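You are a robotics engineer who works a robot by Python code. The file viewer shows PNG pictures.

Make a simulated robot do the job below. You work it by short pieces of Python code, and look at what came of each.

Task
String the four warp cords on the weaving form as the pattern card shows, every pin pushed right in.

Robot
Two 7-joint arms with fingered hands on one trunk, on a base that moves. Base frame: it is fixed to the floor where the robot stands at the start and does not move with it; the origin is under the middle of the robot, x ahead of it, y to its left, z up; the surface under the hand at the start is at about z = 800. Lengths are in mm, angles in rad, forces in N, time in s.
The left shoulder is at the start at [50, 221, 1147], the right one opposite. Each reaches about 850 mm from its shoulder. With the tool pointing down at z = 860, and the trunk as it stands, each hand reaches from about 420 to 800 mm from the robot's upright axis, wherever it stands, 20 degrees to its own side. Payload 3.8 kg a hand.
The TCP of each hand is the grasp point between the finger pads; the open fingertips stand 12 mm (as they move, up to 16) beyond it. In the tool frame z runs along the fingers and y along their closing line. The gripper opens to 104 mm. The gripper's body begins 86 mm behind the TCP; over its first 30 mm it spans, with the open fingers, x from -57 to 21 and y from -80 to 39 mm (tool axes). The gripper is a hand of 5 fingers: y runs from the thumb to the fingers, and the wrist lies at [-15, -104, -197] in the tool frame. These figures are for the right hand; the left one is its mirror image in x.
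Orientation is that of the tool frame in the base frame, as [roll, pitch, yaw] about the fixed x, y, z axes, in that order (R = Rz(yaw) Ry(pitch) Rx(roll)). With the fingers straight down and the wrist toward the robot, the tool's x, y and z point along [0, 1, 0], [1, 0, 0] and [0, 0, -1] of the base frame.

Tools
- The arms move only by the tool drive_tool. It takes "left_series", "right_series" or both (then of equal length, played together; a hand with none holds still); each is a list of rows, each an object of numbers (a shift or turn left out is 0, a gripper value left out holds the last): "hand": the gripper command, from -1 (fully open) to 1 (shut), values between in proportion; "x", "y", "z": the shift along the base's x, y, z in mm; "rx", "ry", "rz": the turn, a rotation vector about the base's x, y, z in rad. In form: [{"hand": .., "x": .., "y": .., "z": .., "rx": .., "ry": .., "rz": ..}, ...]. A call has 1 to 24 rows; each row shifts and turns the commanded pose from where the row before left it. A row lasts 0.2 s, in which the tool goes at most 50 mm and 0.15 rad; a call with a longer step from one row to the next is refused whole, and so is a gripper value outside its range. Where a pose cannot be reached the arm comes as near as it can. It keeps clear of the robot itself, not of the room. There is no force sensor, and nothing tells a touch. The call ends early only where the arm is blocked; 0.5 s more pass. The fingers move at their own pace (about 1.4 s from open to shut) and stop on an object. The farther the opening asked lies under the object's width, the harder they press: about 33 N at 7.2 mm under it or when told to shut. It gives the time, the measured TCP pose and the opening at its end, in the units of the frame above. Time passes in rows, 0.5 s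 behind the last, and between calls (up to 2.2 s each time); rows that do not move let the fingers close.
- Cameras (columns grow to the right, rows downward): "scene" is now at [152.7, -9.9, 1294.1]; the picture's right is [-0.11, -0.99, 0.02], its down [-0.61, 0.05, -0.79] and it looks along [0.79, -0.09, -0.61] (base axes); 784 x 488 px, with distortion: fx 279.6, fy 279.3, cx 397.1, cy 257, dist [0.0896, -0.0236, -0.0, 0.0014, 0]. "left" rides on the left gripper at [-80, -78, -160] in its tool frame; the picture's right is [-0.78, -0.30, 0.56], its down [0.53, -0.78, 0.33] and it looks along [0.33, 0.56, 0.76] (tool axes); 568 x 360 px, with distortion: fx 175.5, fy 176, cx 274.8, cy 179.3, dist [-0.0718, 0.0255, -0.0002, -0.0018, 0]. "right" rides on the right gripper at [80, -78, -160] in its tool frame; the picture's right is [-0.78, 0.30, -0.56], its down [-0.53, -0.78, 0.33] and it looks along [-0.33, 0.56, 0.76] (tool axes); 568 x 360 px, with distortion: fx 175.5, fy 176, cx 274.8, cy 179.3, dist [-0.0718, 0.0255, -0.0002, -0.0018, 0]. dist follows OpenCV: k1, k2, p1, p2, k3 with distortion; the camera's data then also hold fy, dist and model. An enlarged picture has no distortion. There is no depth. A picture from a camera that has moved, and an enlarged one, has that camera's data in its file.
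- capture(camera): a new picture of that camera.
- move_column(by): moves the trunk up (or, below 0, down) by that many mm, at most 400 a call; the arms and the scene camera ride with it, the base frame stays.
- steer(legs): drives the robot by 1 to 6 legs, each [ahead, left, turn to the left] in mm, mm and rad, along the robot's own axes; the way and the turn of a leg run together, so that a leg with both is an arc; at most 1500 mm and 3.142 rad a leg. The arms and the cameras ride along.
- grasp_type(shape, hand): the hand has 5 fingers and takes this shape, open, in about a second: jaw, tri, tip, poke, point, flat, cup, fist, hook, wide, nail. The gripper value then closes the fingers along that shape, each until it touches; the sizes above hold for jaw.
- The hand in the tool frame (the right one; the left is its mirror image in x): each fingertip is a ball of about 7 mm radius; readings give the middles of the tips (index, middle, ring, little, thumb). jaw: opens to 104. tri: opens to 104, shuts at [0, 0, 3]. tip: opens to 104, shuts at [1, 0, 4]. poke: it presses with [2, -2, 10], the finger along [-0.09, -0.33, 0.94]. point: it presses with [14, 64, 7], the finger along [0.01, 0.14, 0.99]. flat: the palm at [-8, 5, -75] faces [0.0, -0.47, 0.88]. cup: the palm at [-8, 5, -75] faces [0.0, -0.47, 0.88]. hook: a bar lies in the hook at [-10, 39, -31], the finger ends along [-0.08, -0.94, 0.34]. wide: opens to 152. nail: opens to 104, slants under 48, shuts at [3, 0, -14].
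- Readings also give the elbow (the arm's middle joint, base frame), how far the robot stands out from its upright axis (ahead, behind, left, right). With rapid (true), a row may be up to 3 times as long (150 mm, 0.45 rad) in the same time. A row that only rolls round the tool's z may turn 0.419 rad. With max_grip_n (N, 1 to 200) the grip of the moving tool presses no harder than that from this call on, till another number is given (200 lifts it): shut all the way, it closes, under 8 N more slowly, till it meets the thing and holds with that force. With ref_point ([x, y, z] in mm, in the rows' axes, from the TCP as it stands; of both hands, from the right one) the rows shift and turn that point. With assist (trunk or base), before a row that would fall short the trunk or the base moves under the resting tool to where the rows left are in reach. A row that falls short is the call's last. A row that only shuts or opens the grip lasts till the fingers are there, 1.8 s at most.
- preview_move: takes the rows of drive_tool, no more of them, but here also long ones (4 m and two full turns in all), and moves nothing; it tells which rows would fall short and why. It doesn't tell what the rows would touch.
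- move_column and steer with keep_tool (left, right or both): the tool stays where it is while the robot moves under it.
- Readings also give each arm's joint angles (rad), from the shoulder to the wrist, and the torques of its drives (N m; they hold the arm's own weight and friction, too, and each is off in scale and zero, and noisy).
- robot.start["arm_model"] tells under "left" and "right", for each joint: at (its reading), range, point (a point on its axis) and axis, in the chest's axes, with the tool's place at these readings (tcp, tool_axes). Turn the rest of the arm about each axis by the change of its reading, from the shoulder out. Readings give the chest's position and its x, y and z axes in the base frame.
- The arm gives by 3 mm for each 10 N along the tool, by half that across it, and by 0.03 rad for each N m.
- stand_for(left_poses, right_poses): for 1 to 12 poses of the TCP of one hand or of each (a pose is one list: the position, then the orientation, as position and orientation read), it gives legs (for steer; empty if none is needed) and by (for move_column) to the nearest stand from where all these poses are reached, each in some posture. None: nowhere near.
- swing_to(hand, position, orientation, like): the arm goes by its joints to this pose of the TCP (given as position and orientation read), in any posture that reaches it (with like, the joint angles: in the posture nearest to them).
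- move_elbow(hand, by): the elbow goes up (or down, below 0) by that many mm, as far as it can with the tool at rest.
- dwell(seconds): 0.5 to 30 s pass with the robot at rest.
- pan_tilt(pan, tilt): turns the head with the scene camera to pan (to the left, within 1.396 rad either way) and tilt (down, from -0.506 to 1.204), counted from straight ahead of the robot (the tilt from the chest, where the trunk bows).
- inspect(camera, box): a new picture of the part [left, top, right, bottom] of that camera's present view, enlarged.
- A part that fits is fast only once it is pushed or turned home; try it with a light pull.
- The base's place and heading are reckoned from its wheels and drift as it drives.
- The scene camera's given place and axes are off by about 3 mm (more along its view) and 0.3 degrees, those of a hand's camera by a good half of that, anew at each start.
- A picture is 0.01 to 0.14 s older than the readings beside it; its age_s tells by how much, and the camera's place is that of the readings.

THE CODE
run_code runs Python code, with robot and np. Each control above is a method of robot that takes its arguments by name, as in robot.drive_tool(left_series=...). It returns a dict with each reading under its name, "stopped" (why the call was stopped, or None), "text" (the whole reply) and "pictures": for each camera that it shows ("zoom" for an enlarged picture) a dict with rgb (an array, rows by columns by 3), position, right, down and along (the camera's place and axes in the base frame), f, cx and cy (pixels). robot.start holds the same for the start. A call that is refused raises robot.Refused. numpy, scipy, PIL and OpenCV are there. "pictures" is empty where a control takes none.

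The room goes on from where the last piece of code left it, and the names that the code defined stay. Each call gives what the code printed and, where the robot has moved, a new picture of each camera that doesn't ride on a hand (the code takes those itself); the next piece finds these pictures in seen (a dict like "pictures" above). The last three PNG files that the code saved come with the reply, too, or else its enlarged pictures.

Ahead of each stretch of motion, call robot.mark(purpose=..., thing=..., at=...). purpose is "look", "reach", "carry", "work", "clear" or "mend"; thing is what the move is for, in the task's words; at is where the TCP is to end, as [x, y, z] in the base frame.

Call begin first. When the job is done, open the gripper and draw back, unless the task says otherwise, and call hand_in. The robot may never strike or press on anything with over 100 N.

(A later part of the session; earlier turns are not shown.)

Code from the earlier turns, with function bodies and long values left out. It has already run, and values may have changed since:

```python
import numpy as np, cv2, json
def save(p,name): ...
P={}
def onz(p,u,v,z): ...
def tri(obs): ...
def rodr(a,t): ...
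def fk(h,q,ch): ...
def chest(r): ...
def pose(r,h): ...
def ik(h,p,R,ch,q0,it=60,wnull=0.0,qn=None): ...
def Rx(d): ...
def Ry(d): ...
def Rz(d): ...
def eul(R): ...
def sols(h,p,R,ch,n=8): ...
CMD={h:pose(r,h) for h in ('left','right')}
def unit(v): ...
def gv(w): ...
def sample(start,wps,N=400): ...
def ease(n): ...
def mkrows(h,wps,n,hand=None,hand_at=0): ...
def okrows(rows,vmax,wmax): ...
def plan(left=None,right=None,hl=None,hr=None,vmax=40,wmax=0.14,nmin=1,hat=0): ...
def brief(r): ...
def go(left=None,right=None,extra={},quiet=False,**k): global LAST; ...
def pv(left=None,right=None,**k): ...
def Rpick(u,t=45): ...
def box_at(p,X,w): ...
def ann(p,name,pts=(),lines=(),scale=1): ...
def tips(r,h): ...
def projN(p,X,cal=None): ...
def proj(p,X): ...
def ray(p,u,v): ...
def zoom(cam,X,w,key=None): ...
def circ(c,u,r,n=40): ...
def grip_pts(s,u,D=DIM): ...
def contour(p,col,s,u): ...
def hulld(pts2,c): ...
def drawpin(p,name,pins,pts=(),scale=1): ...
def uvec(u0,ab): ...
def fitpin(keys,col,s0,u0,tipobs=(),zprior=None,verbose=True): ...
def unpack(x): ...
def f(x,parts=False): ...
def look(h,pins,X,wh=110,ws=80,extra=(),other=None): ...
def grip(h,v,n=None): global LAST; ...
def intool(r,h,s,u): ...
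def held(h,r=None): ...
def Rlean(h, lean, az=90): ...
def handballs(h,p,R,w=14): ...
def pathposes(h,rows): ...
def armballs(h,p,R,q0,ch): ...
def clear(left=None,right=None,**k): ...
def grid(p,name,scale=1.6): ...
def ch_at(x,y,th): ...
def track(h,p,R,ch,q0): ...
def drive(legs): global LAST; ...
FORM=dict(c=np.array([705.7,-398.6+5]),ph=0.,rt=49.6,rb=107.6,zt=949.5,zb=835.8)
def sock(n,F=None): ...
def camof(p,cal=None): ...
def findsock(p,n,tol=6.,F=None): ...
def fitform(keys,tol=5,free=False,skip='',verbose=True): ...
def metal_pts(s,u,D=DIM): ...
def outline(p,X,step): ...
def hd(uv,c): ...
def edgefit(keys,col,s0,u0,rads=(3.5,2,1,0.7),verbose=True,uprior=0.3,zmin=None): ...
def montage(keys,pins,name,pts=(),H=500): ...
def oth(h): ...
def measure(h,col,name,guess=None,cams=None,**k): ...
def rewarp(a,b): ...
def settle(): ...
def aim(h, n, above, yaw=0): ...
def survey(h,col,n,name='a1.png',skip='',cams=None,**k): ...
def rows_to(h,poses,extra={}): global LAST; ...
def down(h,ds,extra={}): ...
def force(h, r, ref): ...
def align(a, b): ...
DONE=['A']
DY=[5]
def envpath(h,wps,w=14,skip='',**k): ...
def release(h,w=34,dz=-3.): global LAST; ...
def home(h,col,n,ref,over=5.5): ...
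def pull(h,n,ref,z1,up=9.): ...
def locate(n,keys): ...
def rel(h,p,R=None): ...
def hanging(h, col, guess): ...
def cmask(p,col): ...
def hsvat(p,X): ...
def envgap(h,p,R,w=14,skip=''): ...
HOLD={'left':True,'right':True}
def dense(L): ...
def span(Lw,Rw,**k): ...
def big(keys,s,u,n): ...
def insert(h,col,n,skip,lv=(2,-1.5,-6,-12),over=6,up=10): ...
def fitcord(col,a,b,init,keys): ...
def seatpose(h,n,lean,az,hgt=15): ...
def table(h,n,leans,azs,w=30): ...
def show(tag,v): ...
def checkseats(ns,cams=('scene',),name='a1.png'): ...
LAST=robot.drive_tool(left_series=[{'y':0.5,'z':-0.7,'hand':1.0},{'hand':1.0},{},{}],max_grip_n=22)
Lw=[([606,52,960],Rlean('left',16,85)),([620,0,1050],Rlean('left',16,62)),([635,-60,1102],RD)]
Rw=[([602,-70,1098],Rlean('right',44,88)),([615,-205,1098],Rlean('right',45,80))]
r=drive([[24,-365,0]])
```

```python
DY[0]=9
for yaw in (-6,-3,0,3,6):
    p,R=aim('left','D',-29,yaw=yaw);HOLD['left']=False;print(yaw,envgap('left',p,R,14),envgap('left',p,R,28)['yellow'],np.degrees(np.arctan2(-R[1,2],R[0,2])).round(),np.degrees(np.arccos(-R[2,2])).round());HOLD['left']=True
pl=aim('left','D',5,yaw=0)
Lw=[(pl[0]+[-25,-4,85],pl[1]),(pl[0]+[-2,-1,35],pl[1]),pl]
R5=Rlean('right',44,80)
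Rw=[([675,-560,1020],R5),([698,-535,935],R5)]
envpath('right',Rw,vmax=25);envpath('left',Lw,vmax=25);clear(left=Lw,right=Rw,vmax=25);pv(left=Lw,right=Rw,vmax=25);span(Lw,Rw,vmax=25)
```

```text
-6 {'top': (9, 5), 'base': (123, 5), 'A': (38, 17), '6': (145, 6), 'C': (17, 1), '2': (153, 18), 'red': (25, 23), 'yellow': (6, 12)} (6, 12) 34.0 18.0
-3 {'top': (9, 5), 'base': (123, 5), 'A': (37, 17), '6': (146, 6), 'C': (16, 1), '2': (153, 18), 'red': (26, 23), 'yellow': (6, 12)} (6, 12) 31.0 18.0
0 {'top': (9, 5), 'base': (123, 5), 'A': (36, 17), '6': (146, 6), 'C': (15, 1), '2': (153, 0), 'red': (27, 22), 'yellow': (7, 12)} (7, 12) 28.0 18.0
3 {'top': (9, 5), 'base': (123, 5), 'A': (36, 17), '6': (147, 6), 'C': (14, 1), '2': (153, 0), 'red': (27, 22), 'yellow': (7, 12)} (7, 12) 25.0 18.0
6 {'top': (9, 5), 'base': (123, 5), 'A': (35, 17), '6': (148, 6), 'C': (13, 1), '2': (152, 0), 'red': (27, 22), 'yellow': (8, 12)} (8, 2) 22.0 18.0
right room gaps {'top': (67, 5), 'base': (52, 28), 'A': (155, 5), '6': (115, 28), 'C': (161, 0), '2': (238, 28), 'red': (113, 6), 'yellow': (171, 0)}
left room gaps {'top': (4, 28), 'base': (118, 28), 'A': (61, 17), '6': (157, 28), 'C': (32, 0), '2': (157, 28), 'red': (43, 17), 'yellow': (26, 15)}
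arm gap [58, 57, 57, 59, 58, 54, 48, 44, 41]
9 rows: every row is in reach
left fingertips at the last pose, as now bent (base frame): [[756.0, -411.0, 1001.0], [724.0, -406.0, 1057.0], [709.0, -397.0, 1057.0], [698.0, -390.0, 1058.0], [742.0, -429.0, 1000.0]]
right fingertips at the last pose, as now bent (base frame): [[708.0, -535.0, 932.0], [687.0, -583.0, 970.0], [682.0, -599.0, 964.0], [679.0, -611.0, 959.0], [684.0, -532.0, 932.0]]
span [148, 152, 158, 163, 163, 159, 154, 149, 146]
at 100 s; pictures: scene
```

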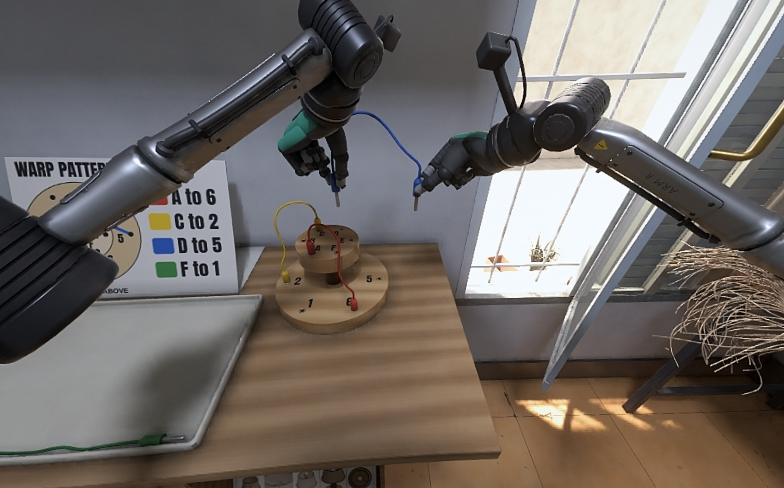

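```python
pl=aim('left','D',5,yaw=-5)
Lw=[(pl[0]+[-25,-4,85],pl[1]),(pl[0]+[-2,-1,35],pl[1]),pl]
Rw=[([675,-565,1015],R5),([700,-545,922],R5)]
cl,rl,_=armballs('left',pl[0]-[0,0,40],pl[1],LAST['left_joint angles'],chest(LAST));cr,rr,_=armballs('right',np.array(Rw[-1][0],float),R5,LAST['right_joint angles'],chest(LAST))
gap=(np.linalg.norm(cl[:,None]-cr[None],axis=2)-rl[:,None]-rr[None]).min();print('gap when seated',gap)
robot.mark(purpose='carry',thing='blue cord pin to socket D',at=pl[0].round().tolist())
if gap>20:
    r=go(left=Lw,right=Rw,vmax=25)
    s,u=survey('left','blue','D',skip=''.join(DONE),rads=(3,2,1,0.7));big(['mscene','mright'],s,u,'D')
```

```text
gap when seated 51.536396408294195
t 102.9 stopped None base [43.7, -477.9, 0.017] chest [56.4, -478.7, 1153.2]
left [ 746.8 -417.7 1003.5] err [-2.4 -2.  -0.6] [-0.06 -0.08 -0.1 ] w 6.1 idx [-1.0, 9.5, 4.2] th [-0.7, -13.2, 2.8] 
   q [1.562, 0.194, -1.215, 1.129, 0.562, -1.569, 1.702] el [381.2, -224.1, 1115.2] tq [20.12, 0.19, 6.58, 0.67, -0.73, 0.42, 0.07]
right [ 698.9 -545.8  921.1] err [-1.1 -0.8 -0.9] [ 0.17 -0.05 -0.1 ] w 11.8 idx [0.9, 11.8, 4.1] th [0.6, -13.3, 1.9] 
   q [1.138, 0.726, -1.056, 1.569, -2.18, 0.726, -1.894] el [307.0, -869.9, 1029.5] tq [13.2, 3.1, 8.78, 2.6, -0.07, -1.16, -0.11]
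left now [ 747.9 -417.4 1004.4] err [-1.4 -1.6  0.3] [ 0.06 -0.03 -0.04]
right now [ 699.2 -546.5  921.2] err [-0.8 -1.5 -0.8] [ 0.08  0.01 -0.07]
{'c': array([ 708.265, -389.069]), 'ph': np.float64(2.578), 'rt': np.float64(49.908), 'rb': np.float64(107.687), 'zt': np.float64(949.516), 'zb': np.float64(836.237)}
  fs [-0.4  0.1  0.1  0.4 -1.1 -0.9] [('B', 0.1), ('E', 0.07), ('5', 0.18)]
  fl [ 0.5  0.4 -0.5  0.1  0.4 -1. ] [('E', 0.06), ('F', 0.12), ('4', 0.09), ('5', 0.03)]
  fr [-0.5 -0.6 -0.4 -0.7  0.6  1.1] [('B', 0.07), ('E', 0.13), ('F', 0.11), ('4', 0.17)]
edge blue sh [ 749.  -417.3  983.6] u [-0.011  0.003 -1.   ] tip [ 748.7 -417.2  954.6] n [('s', 0, 71), ('s', 1, 64), ('l', 0, 41), ('l', 1, 17), ('r', 0, 61), ('r', 1, 68)] res 0.14
  in tool [ 5.6 -0.4 20.1] [ 0.317 -0.063  0.947]
TIP - socket [-1.75 -1.5   5.08] tilt deg [-0.6  0.2]
at 103 s; pictures: scene, a1.png, a2.png, a3.png
```

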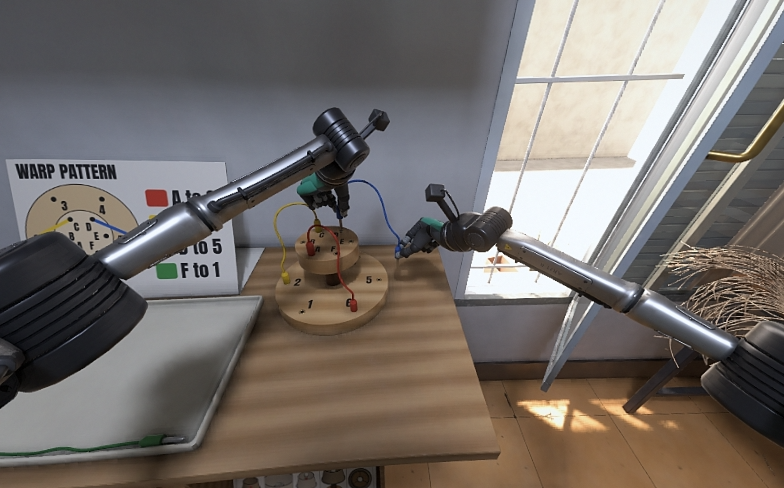

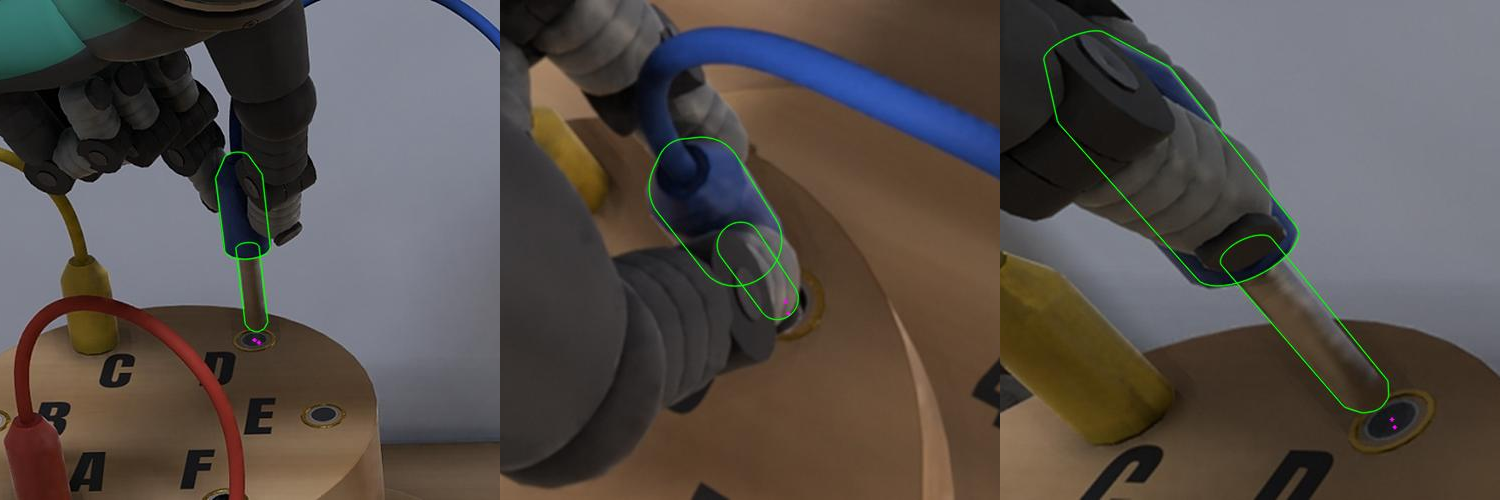

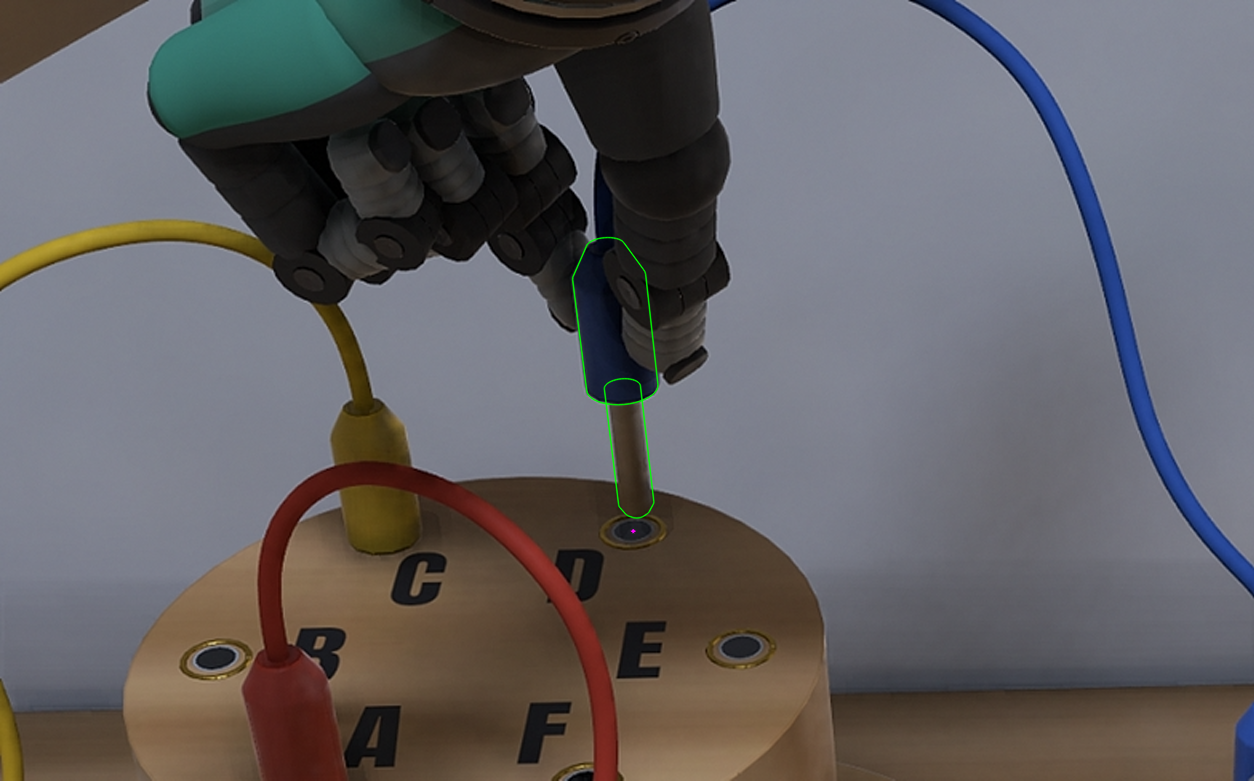

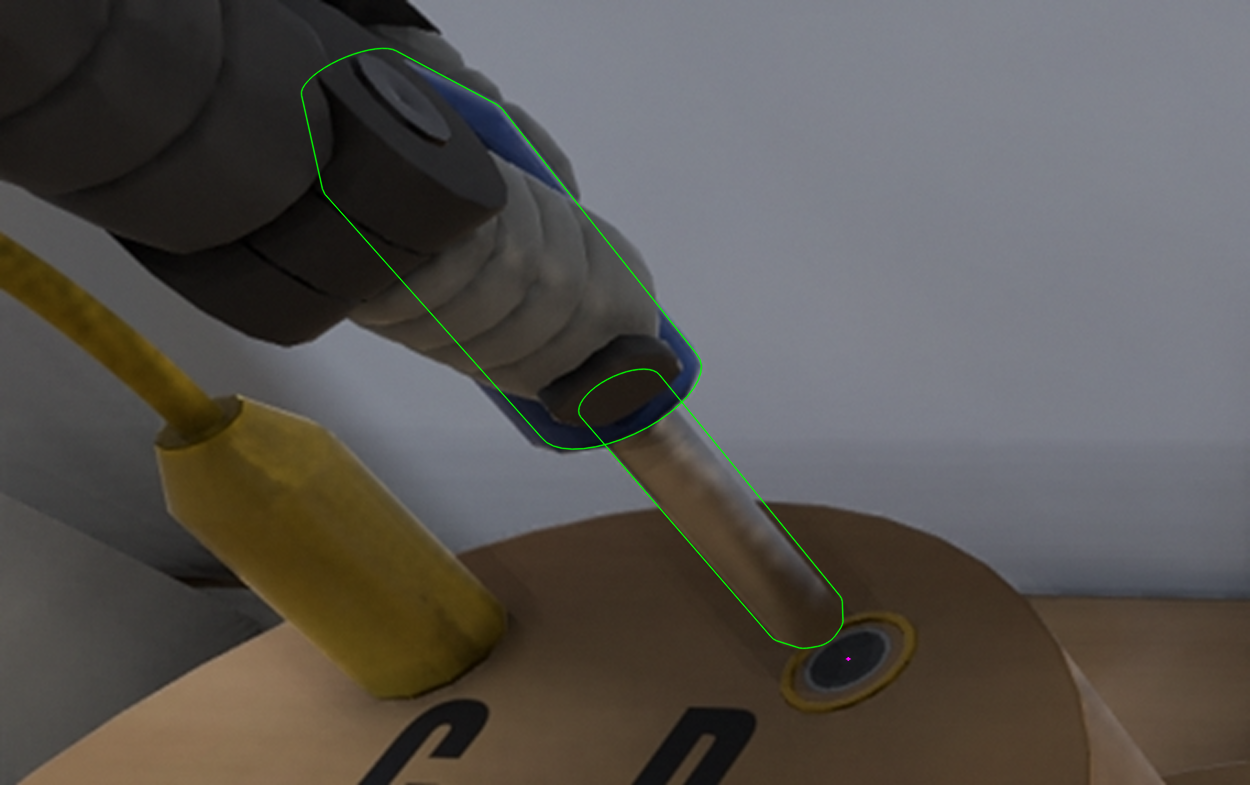

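```python
def insert(h,col,n,lv=(3,0.5,-2.5,-7,-12),over=8):
    global REF,Z1
    REF=LAST[h+'_joint torques'];z=FORM['zt'] if n in 'ABCDEF' else FORM['zb']
    robot.mark(purpose='work',thing=f'{col} cord pin into socket {n}',at=aim(h,n,-29)[0].round().tolist())
    r=rows_to(h,[aim(h,n,a) for a in lv]);F=force(h,r,REF);print('F',F)
    s,u=survey(h,col,n,skip=''.join(DONE),zmin=z,rads=(2.5,1.5,1,0.7));tip=s+29*u-sock(n)
    if tip[2]>-8 or F[2]>5 or np.hypot(*u[:2])>0.07 or r['stopped']:print('NOT FREE');return
    F,Z1=home(h,col,n,REF,over=over)
    checkseats(n,('scene',oth(h)),'a2.png')
insert('left','blue','D')
```

```text
t 104.4 stopped None base [43.7, -477.9, 0.017] chest [56.1, -478.7, 1153.2]
left [ 748.5 -415.6  988.3] err [-1.9 -1.5  1.3] [ 0.13  0.07 -0.16] w 6.2 idx [-1.0, 9.5, 4.2] th [-0.7, -13.2, 2.8] 
   q [1.532, 0.202, -1.223, 1.136, 0.538, -1.543, 1.719] el [381.7, -221.9, 1104.8] tq [19.28, 1.08, 6.31, 0.37, -0.44, 0.37, -0.02]
right [ 698.7 -546.   921.5] err [-1.3 -1.  -0.5] [ 0.17 -0.05 -0.1 ] w 11.8 idx [0.9, 11.8, 4.1] th [0.6, -13.3, 1.9] 
   q [1.138, 0.726, -1.056, 1.569, -2.18, 0.726, -1.894] el [307.0, -869.9, 1029.5] tq [12.75, 2.64, 8.38, 3.13, -0.17, -1.12, -0.07]
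F [-0.1 -0.   1.7]
left now [ 746.9 -416.6  989. ] err [-3.5 -2.5  2. ] [ 0.2  -0.01  0.06]
right now [ 699.2 -546.7  921.4] err [-0.8 -1.7 -0.6] [ 0.08 -0.   -0.09]
{'c': array([ 707.09 , -389.543]), 'ph': np.float64(2.579), 'rt': np.float64(49.908), 'rb': np.float64(107.687), 'zt': np.float64(949.495), 'zb': np.float64(836.217)}
  fs [-0.3  0.3 -0.2 -0.2 -0.6 -1.5] [('B', 0.18), ('5', 0.15)]
  fl [ 0.9 -0.5  0.6  0.6  0.6 -0.2] [('E', 0.09), ('F', 0.12), ('4', 0.0), ('5', 0.06)]
  fr [-0.2  0.1 -1.  -1.1  0.3  0.2] [('B', 0.03), ('E', 0.11), ('F', 0.13), ('4', 0.17)]
edge blue sh [ 749.5 -416.4  968. ] u [-0.01  -0.004 -1.   ] tip [ 749.2 -416.5  939. ] n [('s', 0, 69), ('s', 1, 23), ('l', 0, 36), ('r', 0, 57), ('r', 1, 27)] res 0.13
  in tool [ 4.9  0.5 20.6] [ 0.319 -0.073  0.945]
TIP - socket [ -0.09  -0.37 -10.51] tilt deg [-0.6 -0.2]
t 106.0 stopped None base [43.7, -477.9, 0.017] chest [56.2, -479.1, 1151.0]
left [ 748.8 -414.4  967.7] err [-1.6 -0.3  7.2] [-0.07 -0.38 -0.22] w 6.5 idx [-1.6, 9.7, 4.0] th [-1.1, -12.2, 2.4] 
   q [1.517, 0.216, -1.26, 1.147, 0.539, -1.508, 1.756] el [379.0, -218.3, 1095.1] tq [11.72, 1.88, 3.29, -1.4, 0.47, -0.24, -0.19]
right [ 696.9 -546.6  922. ] err [-3.1 -1.6  0. ] [ 0.15 -0.14 -0.06] w 11.8 idx [0.9, 11.8, 4.1] th [0.6, -13.3, 1.9] 
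   q [1.141, 0.728, -1.054, 1.574, -2.18, 0.73, -1.89] el [305.1, -872.8, 1032.6] tq [13.14, 3.3, 8.51, 3.0, -0.11, -1.12, -0.14]
PRESS F [-1.9 -0.8 12.6]
left now [ 749.2 -415.9  968.6] err [-1.3 -1.9  8. ] [-0.   -0.49 -0.04]
right now [ 697.5 -546.2  923.4] err [-2.5 -1.2  1.4] [ 0.13 -0.08 -0.24]
shoulder by the hand [ 2.6  0.3 -1.9]
at 106 s; pictures: scene, a1.png, a2.png
```

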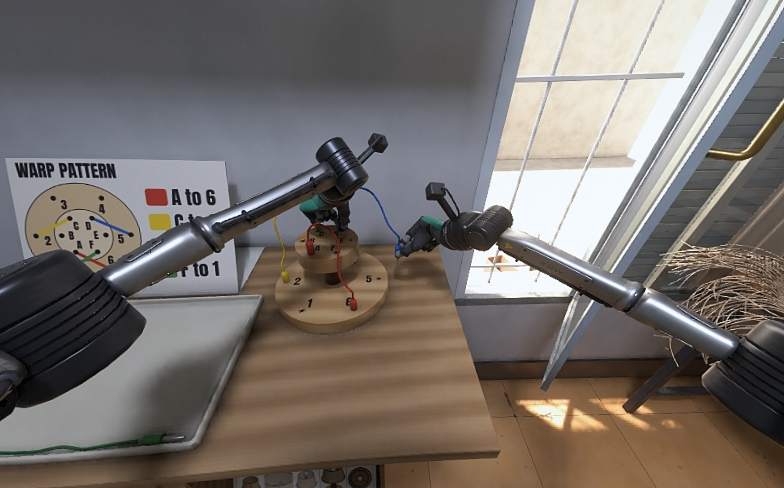

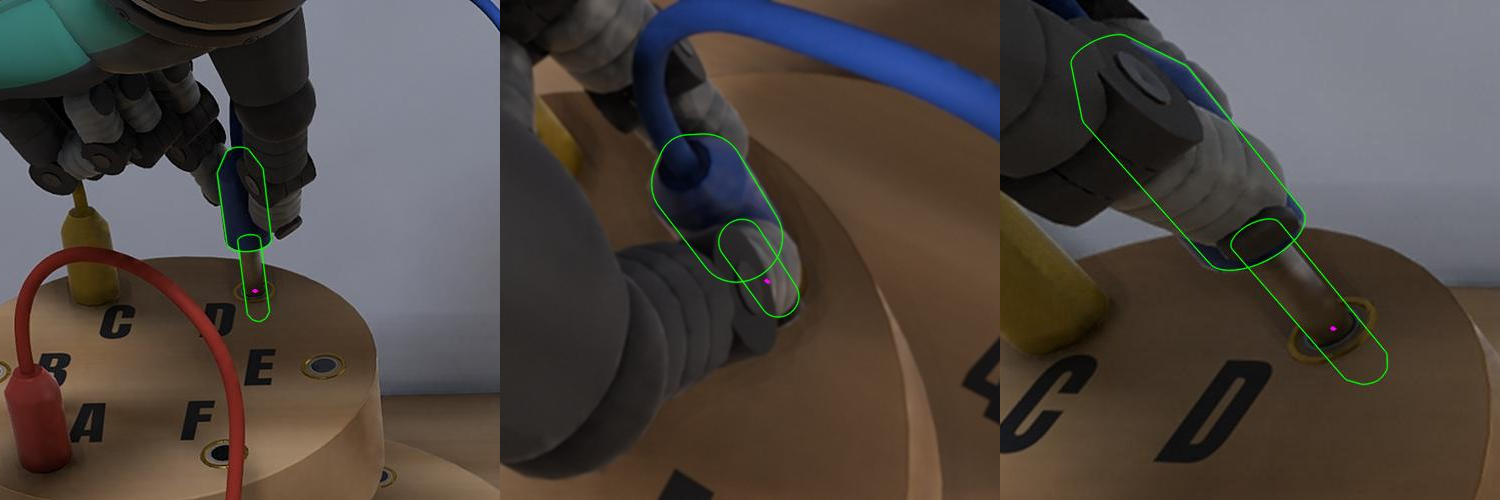

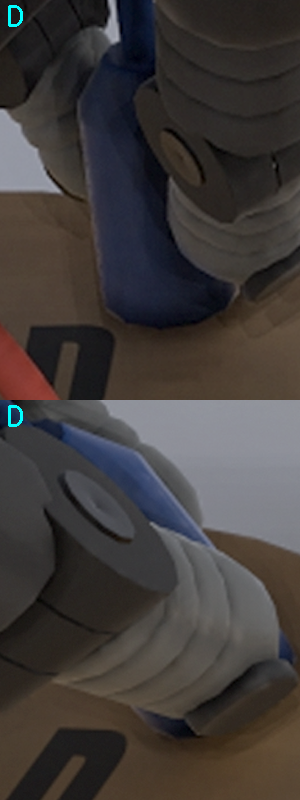

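```python
pull('left','D',REF,Z1,up=10)
checkseats('D',('scene','right'),'a2.png')
DONE.append('D');HOLD['left']=False
p0,Rl0=CMD['left']
Lw=[(p0+[-7,3,35],Rl0),(p0+[-28,14,100],Rl0),([660,-350,1088],Rlean('left',18,48))]
pr=aim('right','5',5)
Rw=[(pr[0]+[0,-8,18],pr[1]),pr]
envpath('right',Rw,vmax=25);envpath('left',Lw,26,vmax=25);clear(left=Lw,right=Rw,vmax=25);pv(left=Lw,right=Rw,vmax=25)
```

```text
t 106.8 stopped None base [43.7, -477.9, 0.017] chest [57.7, -477.9, 1152.3]
left [ 748.9 -414.9  967.8] err [-1.5 -0.8 -2.7] [-0.07  0.25 -0.02] w 6.3 idx [-1.2, 9.4, 4.1] th [-0.8, -13.3, 3.1] 
   q [1.522, 0.209, -1.255, 1.136, 0.546, -1.518, 1.744] el [382.8, -221.5, 1099.3] tq [22.7, 0.61, 7.85, 0.56, -1.41, 0.8, 0.13]
right [ 699.4 -546.2  921.6] err [-0.6 -1.2 -0.4] [ 0.17 -0.05 -0.1 ] w 11.9 idx [0.9, 11.8, 4.1] th [0.6, -13.3, 1.9] 
   q [1.141, 0.728, -1.054, 1.574, -2.18, 0.731, -1.892] el [305.1, -872.8, 1032.6] tq [13.25, 3.27, 8.8, 3.43, -0.15, -0.99, -0.04]
PULL F [-1.9 -0.4 -3.4]
left now [ 749.7 -415.1  969.1] err [-0.7 -1.1 -1.5] [0.11 0.27 0.05]
right now [ 699.  -547.3  921.1] err [-1.  -2.3 -0.9] [ 0.15  0.08 -0.17]
hand rose by 0.5
right room gaps {'top': (39, 5), 'base': (5, 28), 'A': (133, 6), '6': (79, 6), 'C': (138, 0), '2': (202, 5), 'D': (93, 1), 'red': (81, 6), 'yellow': (155, 1)}
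left room gaps {'top': (18, 5), 'base': (131, 5), 'A': (43, 17), '6': (149, 6), 'C': (16, 1), '2': (156, 0), 'D': (4, 5), 'red': (31, 23), 'yellow': (8, 15)}
arm gap [54, 55, 62, 74, 89, 96, 97, 104, 117, 129, 134]
11 rows: every row is in reach
left fingertips at the last pose, as now bent (base frame): [[668.0, -347.0, 1084.0], [639.0, -334.0, 1141.0], [626.0, -322.0, 1141.0], [616.0, -314.0, 1142.0], [650.0, -361.0, 1084.0]]
right fingertips at the last pose, as now bent (base frame): [[714.0, -501.0, 887.0], [692.0, -548.0, 926.0], [687.0, -564.0, 920.0], [684.0, -576.0, 915.0], [690.0, -499.0, 887.0]]
at 107 s; pictures: scene, a3.png, a2.png
```

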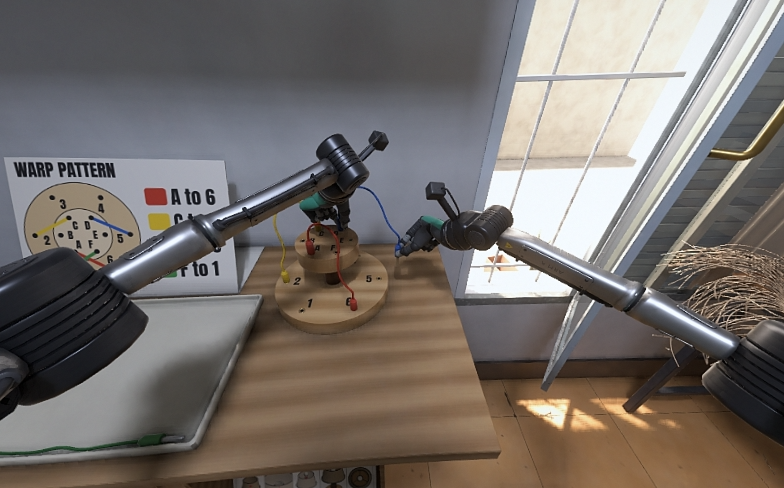

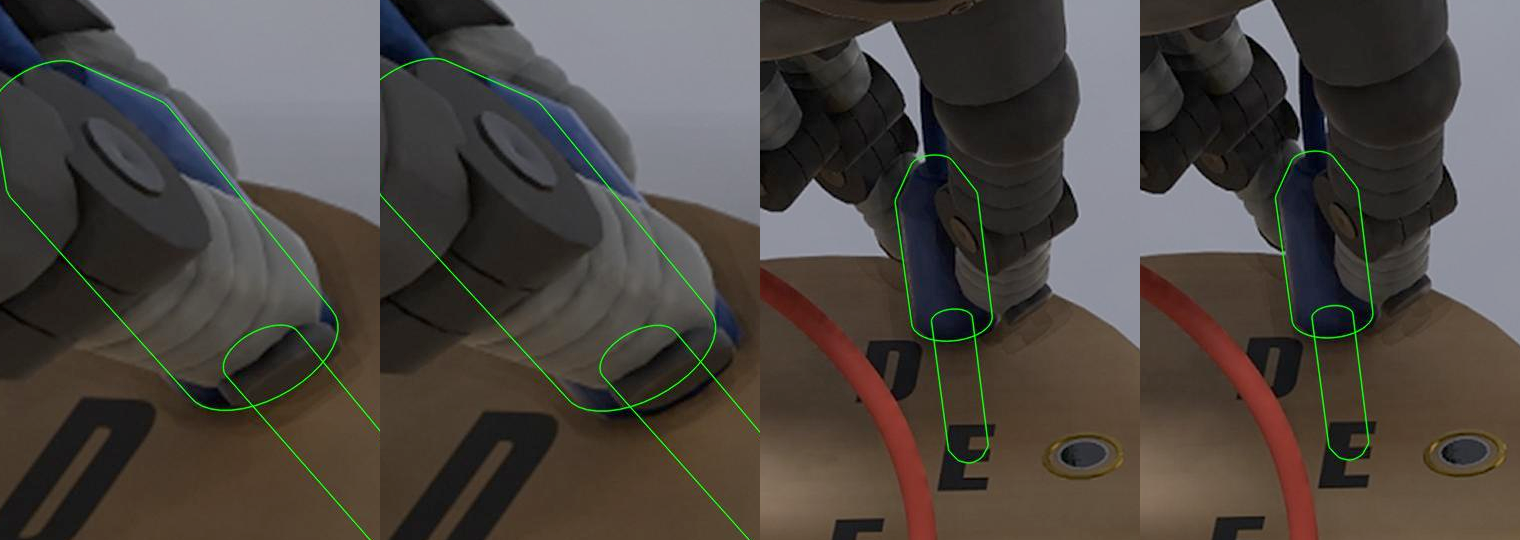

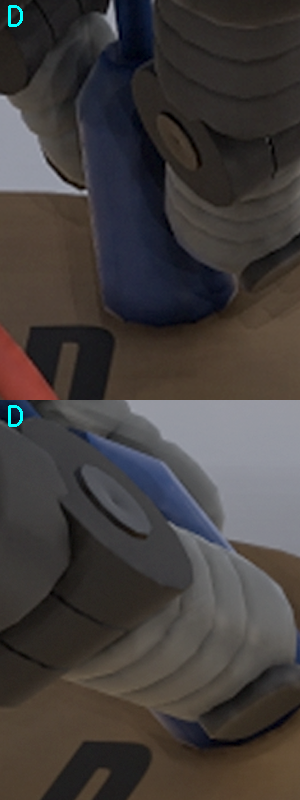

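```python
robot.mark(purpose='clear',thing='blue cord pin in socket D',at=[660,-350,1088])
release('left',w=28,dz=-2)
robot.mark(purpose='carry',thing='blue cord pin to socket 5',at=pr[0].round().tolist())
r=go(left=Lw,right=Rw,vmax=25)
s,u=survey('right','blue','5',skip=''.join(DONE),rads=(3,2,1,0.7));big(['mscene','mleft'],s,u,'5')
```

```text
released, width 27.0 None
t 111.0 stopped None base [43.7, -477.9, 0.017] chest [57.5, -478.1, 1152.8]
left [ 658.4 -351.1 1086.7] err [-1.6 -1.1 -1.3] [-0.02 -0.14 -0.02] w 30.1 idx [-0.3, 22.4, 4.3] th [-0.2, -23.2, 3.8] 
   q [1.595, 0.545, -1.063, 1.639, 0.778, -1.791, 1.63] el [354.3, -125.4, 1130.8] tq [18.12, 1.24, 7.39, -0.44, -0.65, 0.34, 0.03]
right [ 701.  -502.   889.2] err [-2.3 -1.2 -0.4] [ 0.29  0.31 -0.13] w 11.9 idx [0.9, 11.8, 4.1] th [0.6, -13.3, 1.9] 
   q [1.119, 0.602, -1.096, 1.503, -2.334, 0.712, -1.806] el [318.4, -839.0, 1013.8] tq [12.81, 1.41, 8.09, 3.16, -0.26, -1.1, -0.09]
left now [ 659.2 -351.2 1086.8] err [-0.8 -1.2 -1.2] [-0.05 -0.05 -0.05]
right now [ 702.3 -503.7  890.1] err [-1.  -2.8  0.4] [ 0.17  0.22 -0.11]
{'c': array([ 707.488, -389.594]), 'ph': np.float64(2.577), 'rt': np.float64(49.908), 'rb': np.float64(107.687), 'zt': np.float64(949.428), 'zb': np.float64(836.149)}
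  fs [-0.1  0.2 -0.2 -0.6 -0.4  0. ] [('E', 0.03), ('1', 0.04)]
  fl [ 1.  -0.6 -0.6  0.4 -0.1 -0.9] [('B', 0.07), ('E', 0.21), ('F', 0.13), ('1', 0.07), ('4', 0.17)]
  fr [-0.9  0.4 -0.  -0.5  0.5  0.3] [('B', 0.18), ('E', 0.09), ('F', 0.19)]
edge blue sh [ 702.5 -497.4  872.2] u [-0.03   0.034 -0.999] tip [ 701.7 -496.4  843.2] n [('s', 0, 45), ('s', 1, 43), ('r', 0, 55), ('r', 1, 5), ('l', 0, 47), ('l', 1, 20)] res 0.12
  in tool [-7.7 -1.  17.3] [-0.663 -0.044  0.747]
TIP - socket [-1.45  0.77  7.03] tilt deg [-1.7  1.9]
at 111 s; pictures: scene, a1.png, a2.png, a3.png
```

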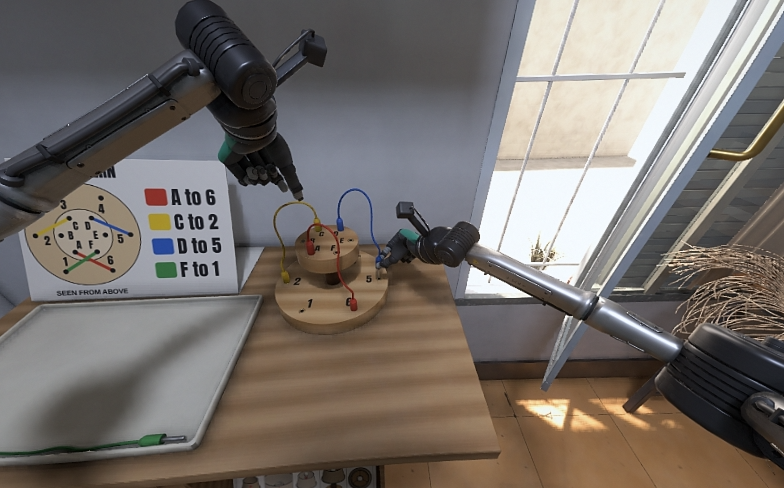

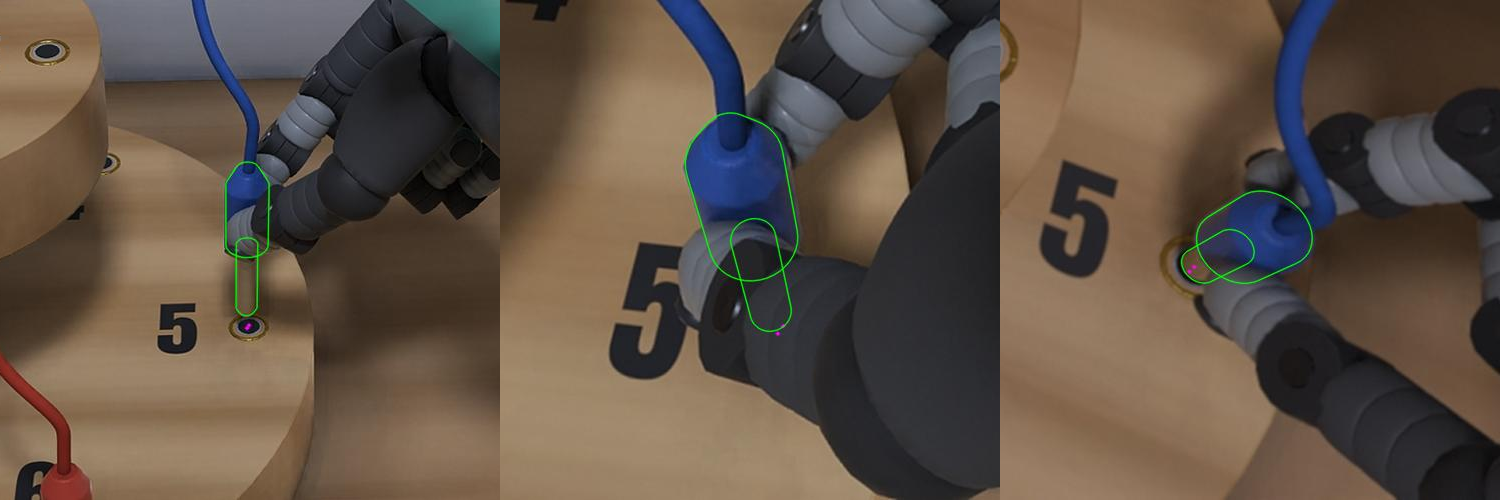

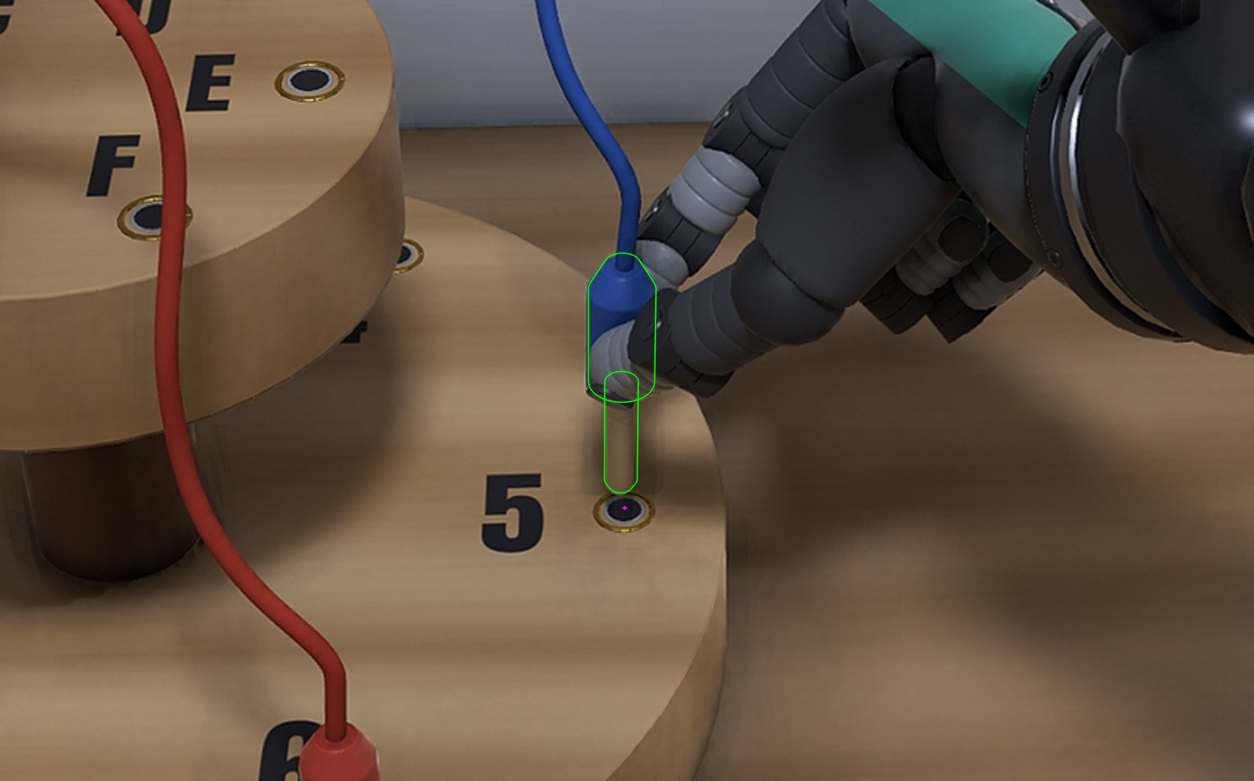

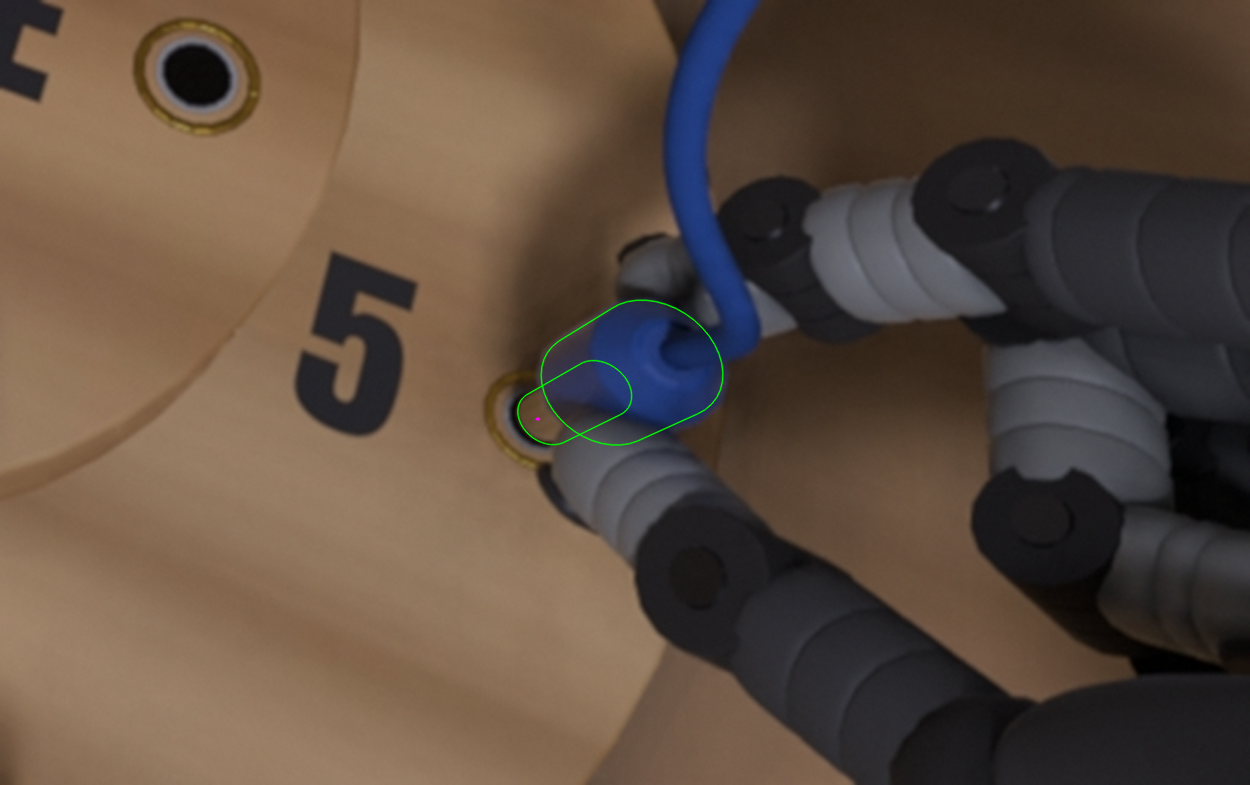

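```python
insert('right','blue','5',lv=(4.5,2,-1.5,-6,-12),over=9)
```

```text
t 112.7 stopped None base [43.7, -477.9, 0.017] chest [56.8, -478.2, 1151.9]
left [ 658.  -351.1 1087.1] err [-2.  -1.1 -0.9] [-0.02 -0.14 -0.02] w 30.1 idx [-0.3, 22.4, 4.3] th [-0.2, -23.2, 3.8] 
   q [1.595, 0.545, -1.063, 1.639, 0.778, -1.791, 1.63] el [354.3, -125.4, 1130.8] tq [17.01, 1.87, 7.64, -0.39, -0.66, 0.51, 0.02]
right [ 702.2 -500.6  872.1] err [-1.2 -0.6  1.3] [ 0.24  0.01 -0.04] w 11.9 idx [0.9, 11.8, 4.1] th [1.1, -13.5, 1.8] 
   q [1.093, 0.588, -1.11, 1.489, -2.421, 0.677, -1.785] el [319.9, -835.8, 1005.9] tq [11.59, 2.21, 6.91, 3.0, -0.2, -0.48, -0.1]
F [2.9 1.9 1.1]
left now [ 658.9 -351.4 1087. ] err [-1.1 -1.4 -1. ] [-0.05 -0.09 -0.05]
right now [ 702.8 -502.   870.1] err [-0.6 -2.  -0.7] [ 0.27 -0.01 -0.1 ]
{'c': array([ 707.307, -389.346]), 'ph': np.float64(2.576), 'rt': np.float64(49.907), 'rb': np.float64(107.687), 'zt': np.float64(949.166), 'zb': np.float64(835.888)}
  fs [-0.2  0.3 -0.1 -1.  -0.7  0.3] [('E', 0.04), ('1', 0.05)]
  fl [ 0.9 -0.5 -0.3  0.5  0.2 -0.2] [('B', 0.13), ('E', 0.09), ('F', 0.08), ('1', 0.04), ('4', 0.11)]
  fr [-0.7 -0.6 -1.2  0.  -1.   0.2] [('E', 0.08), ('F', 0.12), ('1', 0.02)]
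edge blue sh [ 703.2 -496.7  854.5] u [-0.021 -0.017 -1.   ] tip [ 702.6 -497.2  825.5] n [('s', 0, 43), ('s', 1, 22), ('r', 0, 61), ('l', 0, 43)] res 0.08
  in tool [-6.4 -1.2 15.1] [-0.68  -0.065  0.73 ]
TIP - socket [ -0.17  -0.25 -10.35] tilt deg [-1.2 -1. ]
t 114.1 stopped None base [43.7, -477.9, 0.017] chest [56.7, -478.9, 1152.0]
left [ 658.  -351.3 1088.3] err [-2.  -1.3  0.3] [-0.02 -0.14 -0.02] w 30.1 idx [-0.3, 22.4, 4.3] th [-0.2, -23.2, 3.8] 
   q [1.595, 0.545, -1.063, 1.639, 0.778, -1.791, 1.63] el [354.3, -125.4, 1130.8] tq [17.6, 1.32, 7.6, -0.31, -0.65, 0.45, 0.06]
right [ 700.6 -501.1  850. ] err [-2.8 -1.1  6.8] [ 0.57 -0.55  0.08] w 9.8 idx [1.3, 9.7, 4.4] th [2.1, -12.3, 2.8] 
   q [1.061, 0.578, -1.119, 1.456, -2.45, 0.625, -1.782] el [315.6, -831.5, 1000.7] tq [7.03, 1.19, 2.15, 1.33, -0.08, 1.07, -0.29]
PRESS F [ 2.5 -0.2 10.8]
left now [ 658.  -352.4 1089. ] err [-2.  -2.4  1. ] [ 0.03 -0.07  0.03]
right now [ 702.7 -502.   852.1] err [-0.7 -2.   8.9] [ 0.58 -0.52 -0.08]
shoulder by the hand [0.5 0.4 0.7]
at 114 s; pictures: scene, a1.png, a2.png
```

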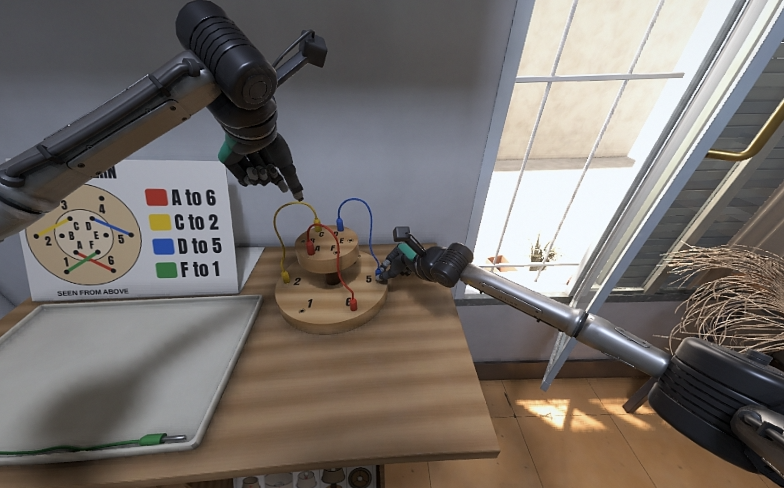

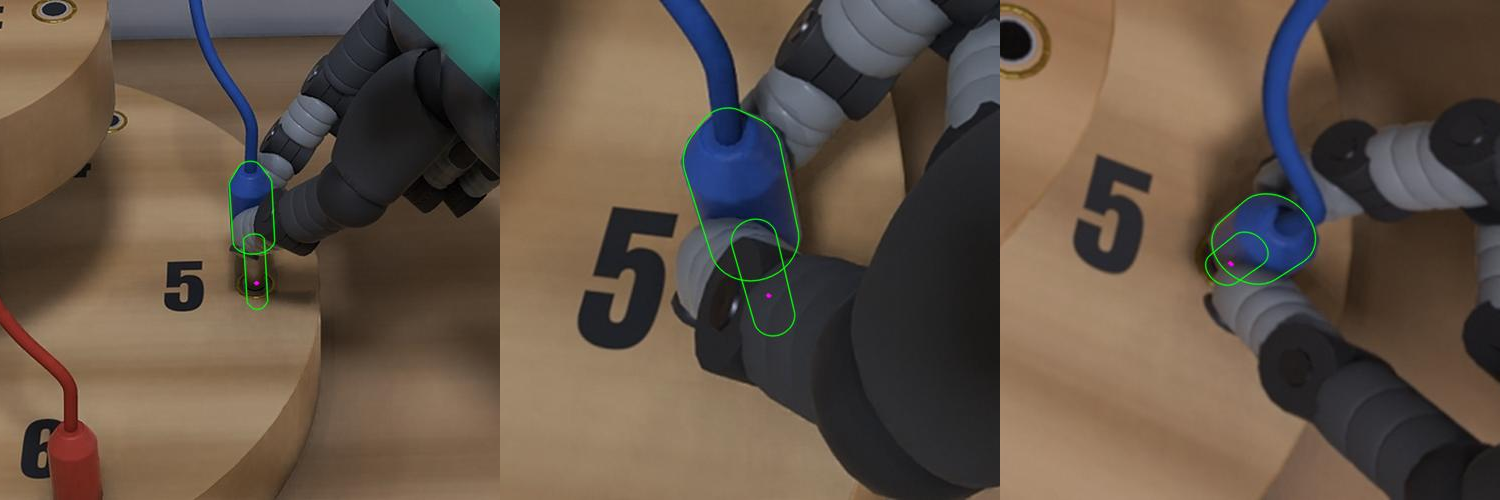

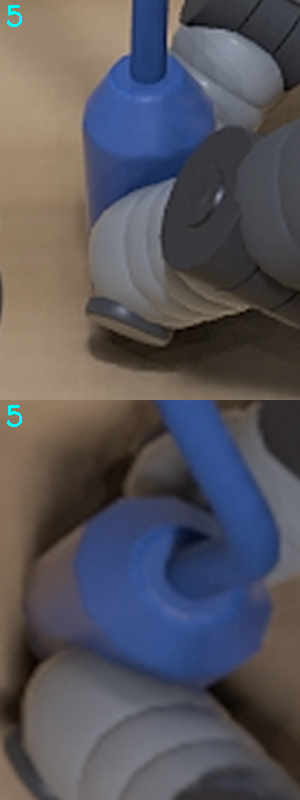

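```python
pull('right','5',REF,Z1,up=10)
```

```text
t 114.9 stopped None base [43.7, -477.9, 0.017] chest [56.1, -478.4, 1152.6]
left [ 660.2 -351.7 1086.9] err [ 0.2 -1.7 -1.1] [-0.02 -0.14 -0.02] w 30.1 idx [-0.3, 22.4, 4.3] th [-0.2, -23.2, 3.8] 
   q [1.597, 0.545, -1.063, 1.639, 0.778, -1.792, 1.63] el [354.3, -125.4, 1130.8] tq [17.57, 1.32, 7.75, -0.56, -0.64, 0.46, 0.07]
right [ 702.7 -502.1  851.5] err [-0.7 -2.1 -1.7] [ 0.17 -0.06 -0.23] w 9.5 idx [1.3, 9.7, 4.4] th [1.4, -13.8, 3.0] 
   q [1.066, 0.579, -1.121, 1.464, -2.447, 0.644, -1.78] el [317.1, -832.5, 1001.1] tq [12.88, 0.12, 7.54, 4.1, -0.13, -1.12, -0.06]
PULL F [ 1.2 -1.1 -0. ]
left now [ 660.1 -351.3 1087.8] err [ 0.1 -1.3 -0.2] [-0.04 -0.14 -0.05]
right now [ 702.1 -502.8  852.4] err [-1.3 -2.8 -0.8] [ 0.22 -0.03 -0.19]
hand rose by 0.3
at 115 s; pictures: scene, a3.png
```

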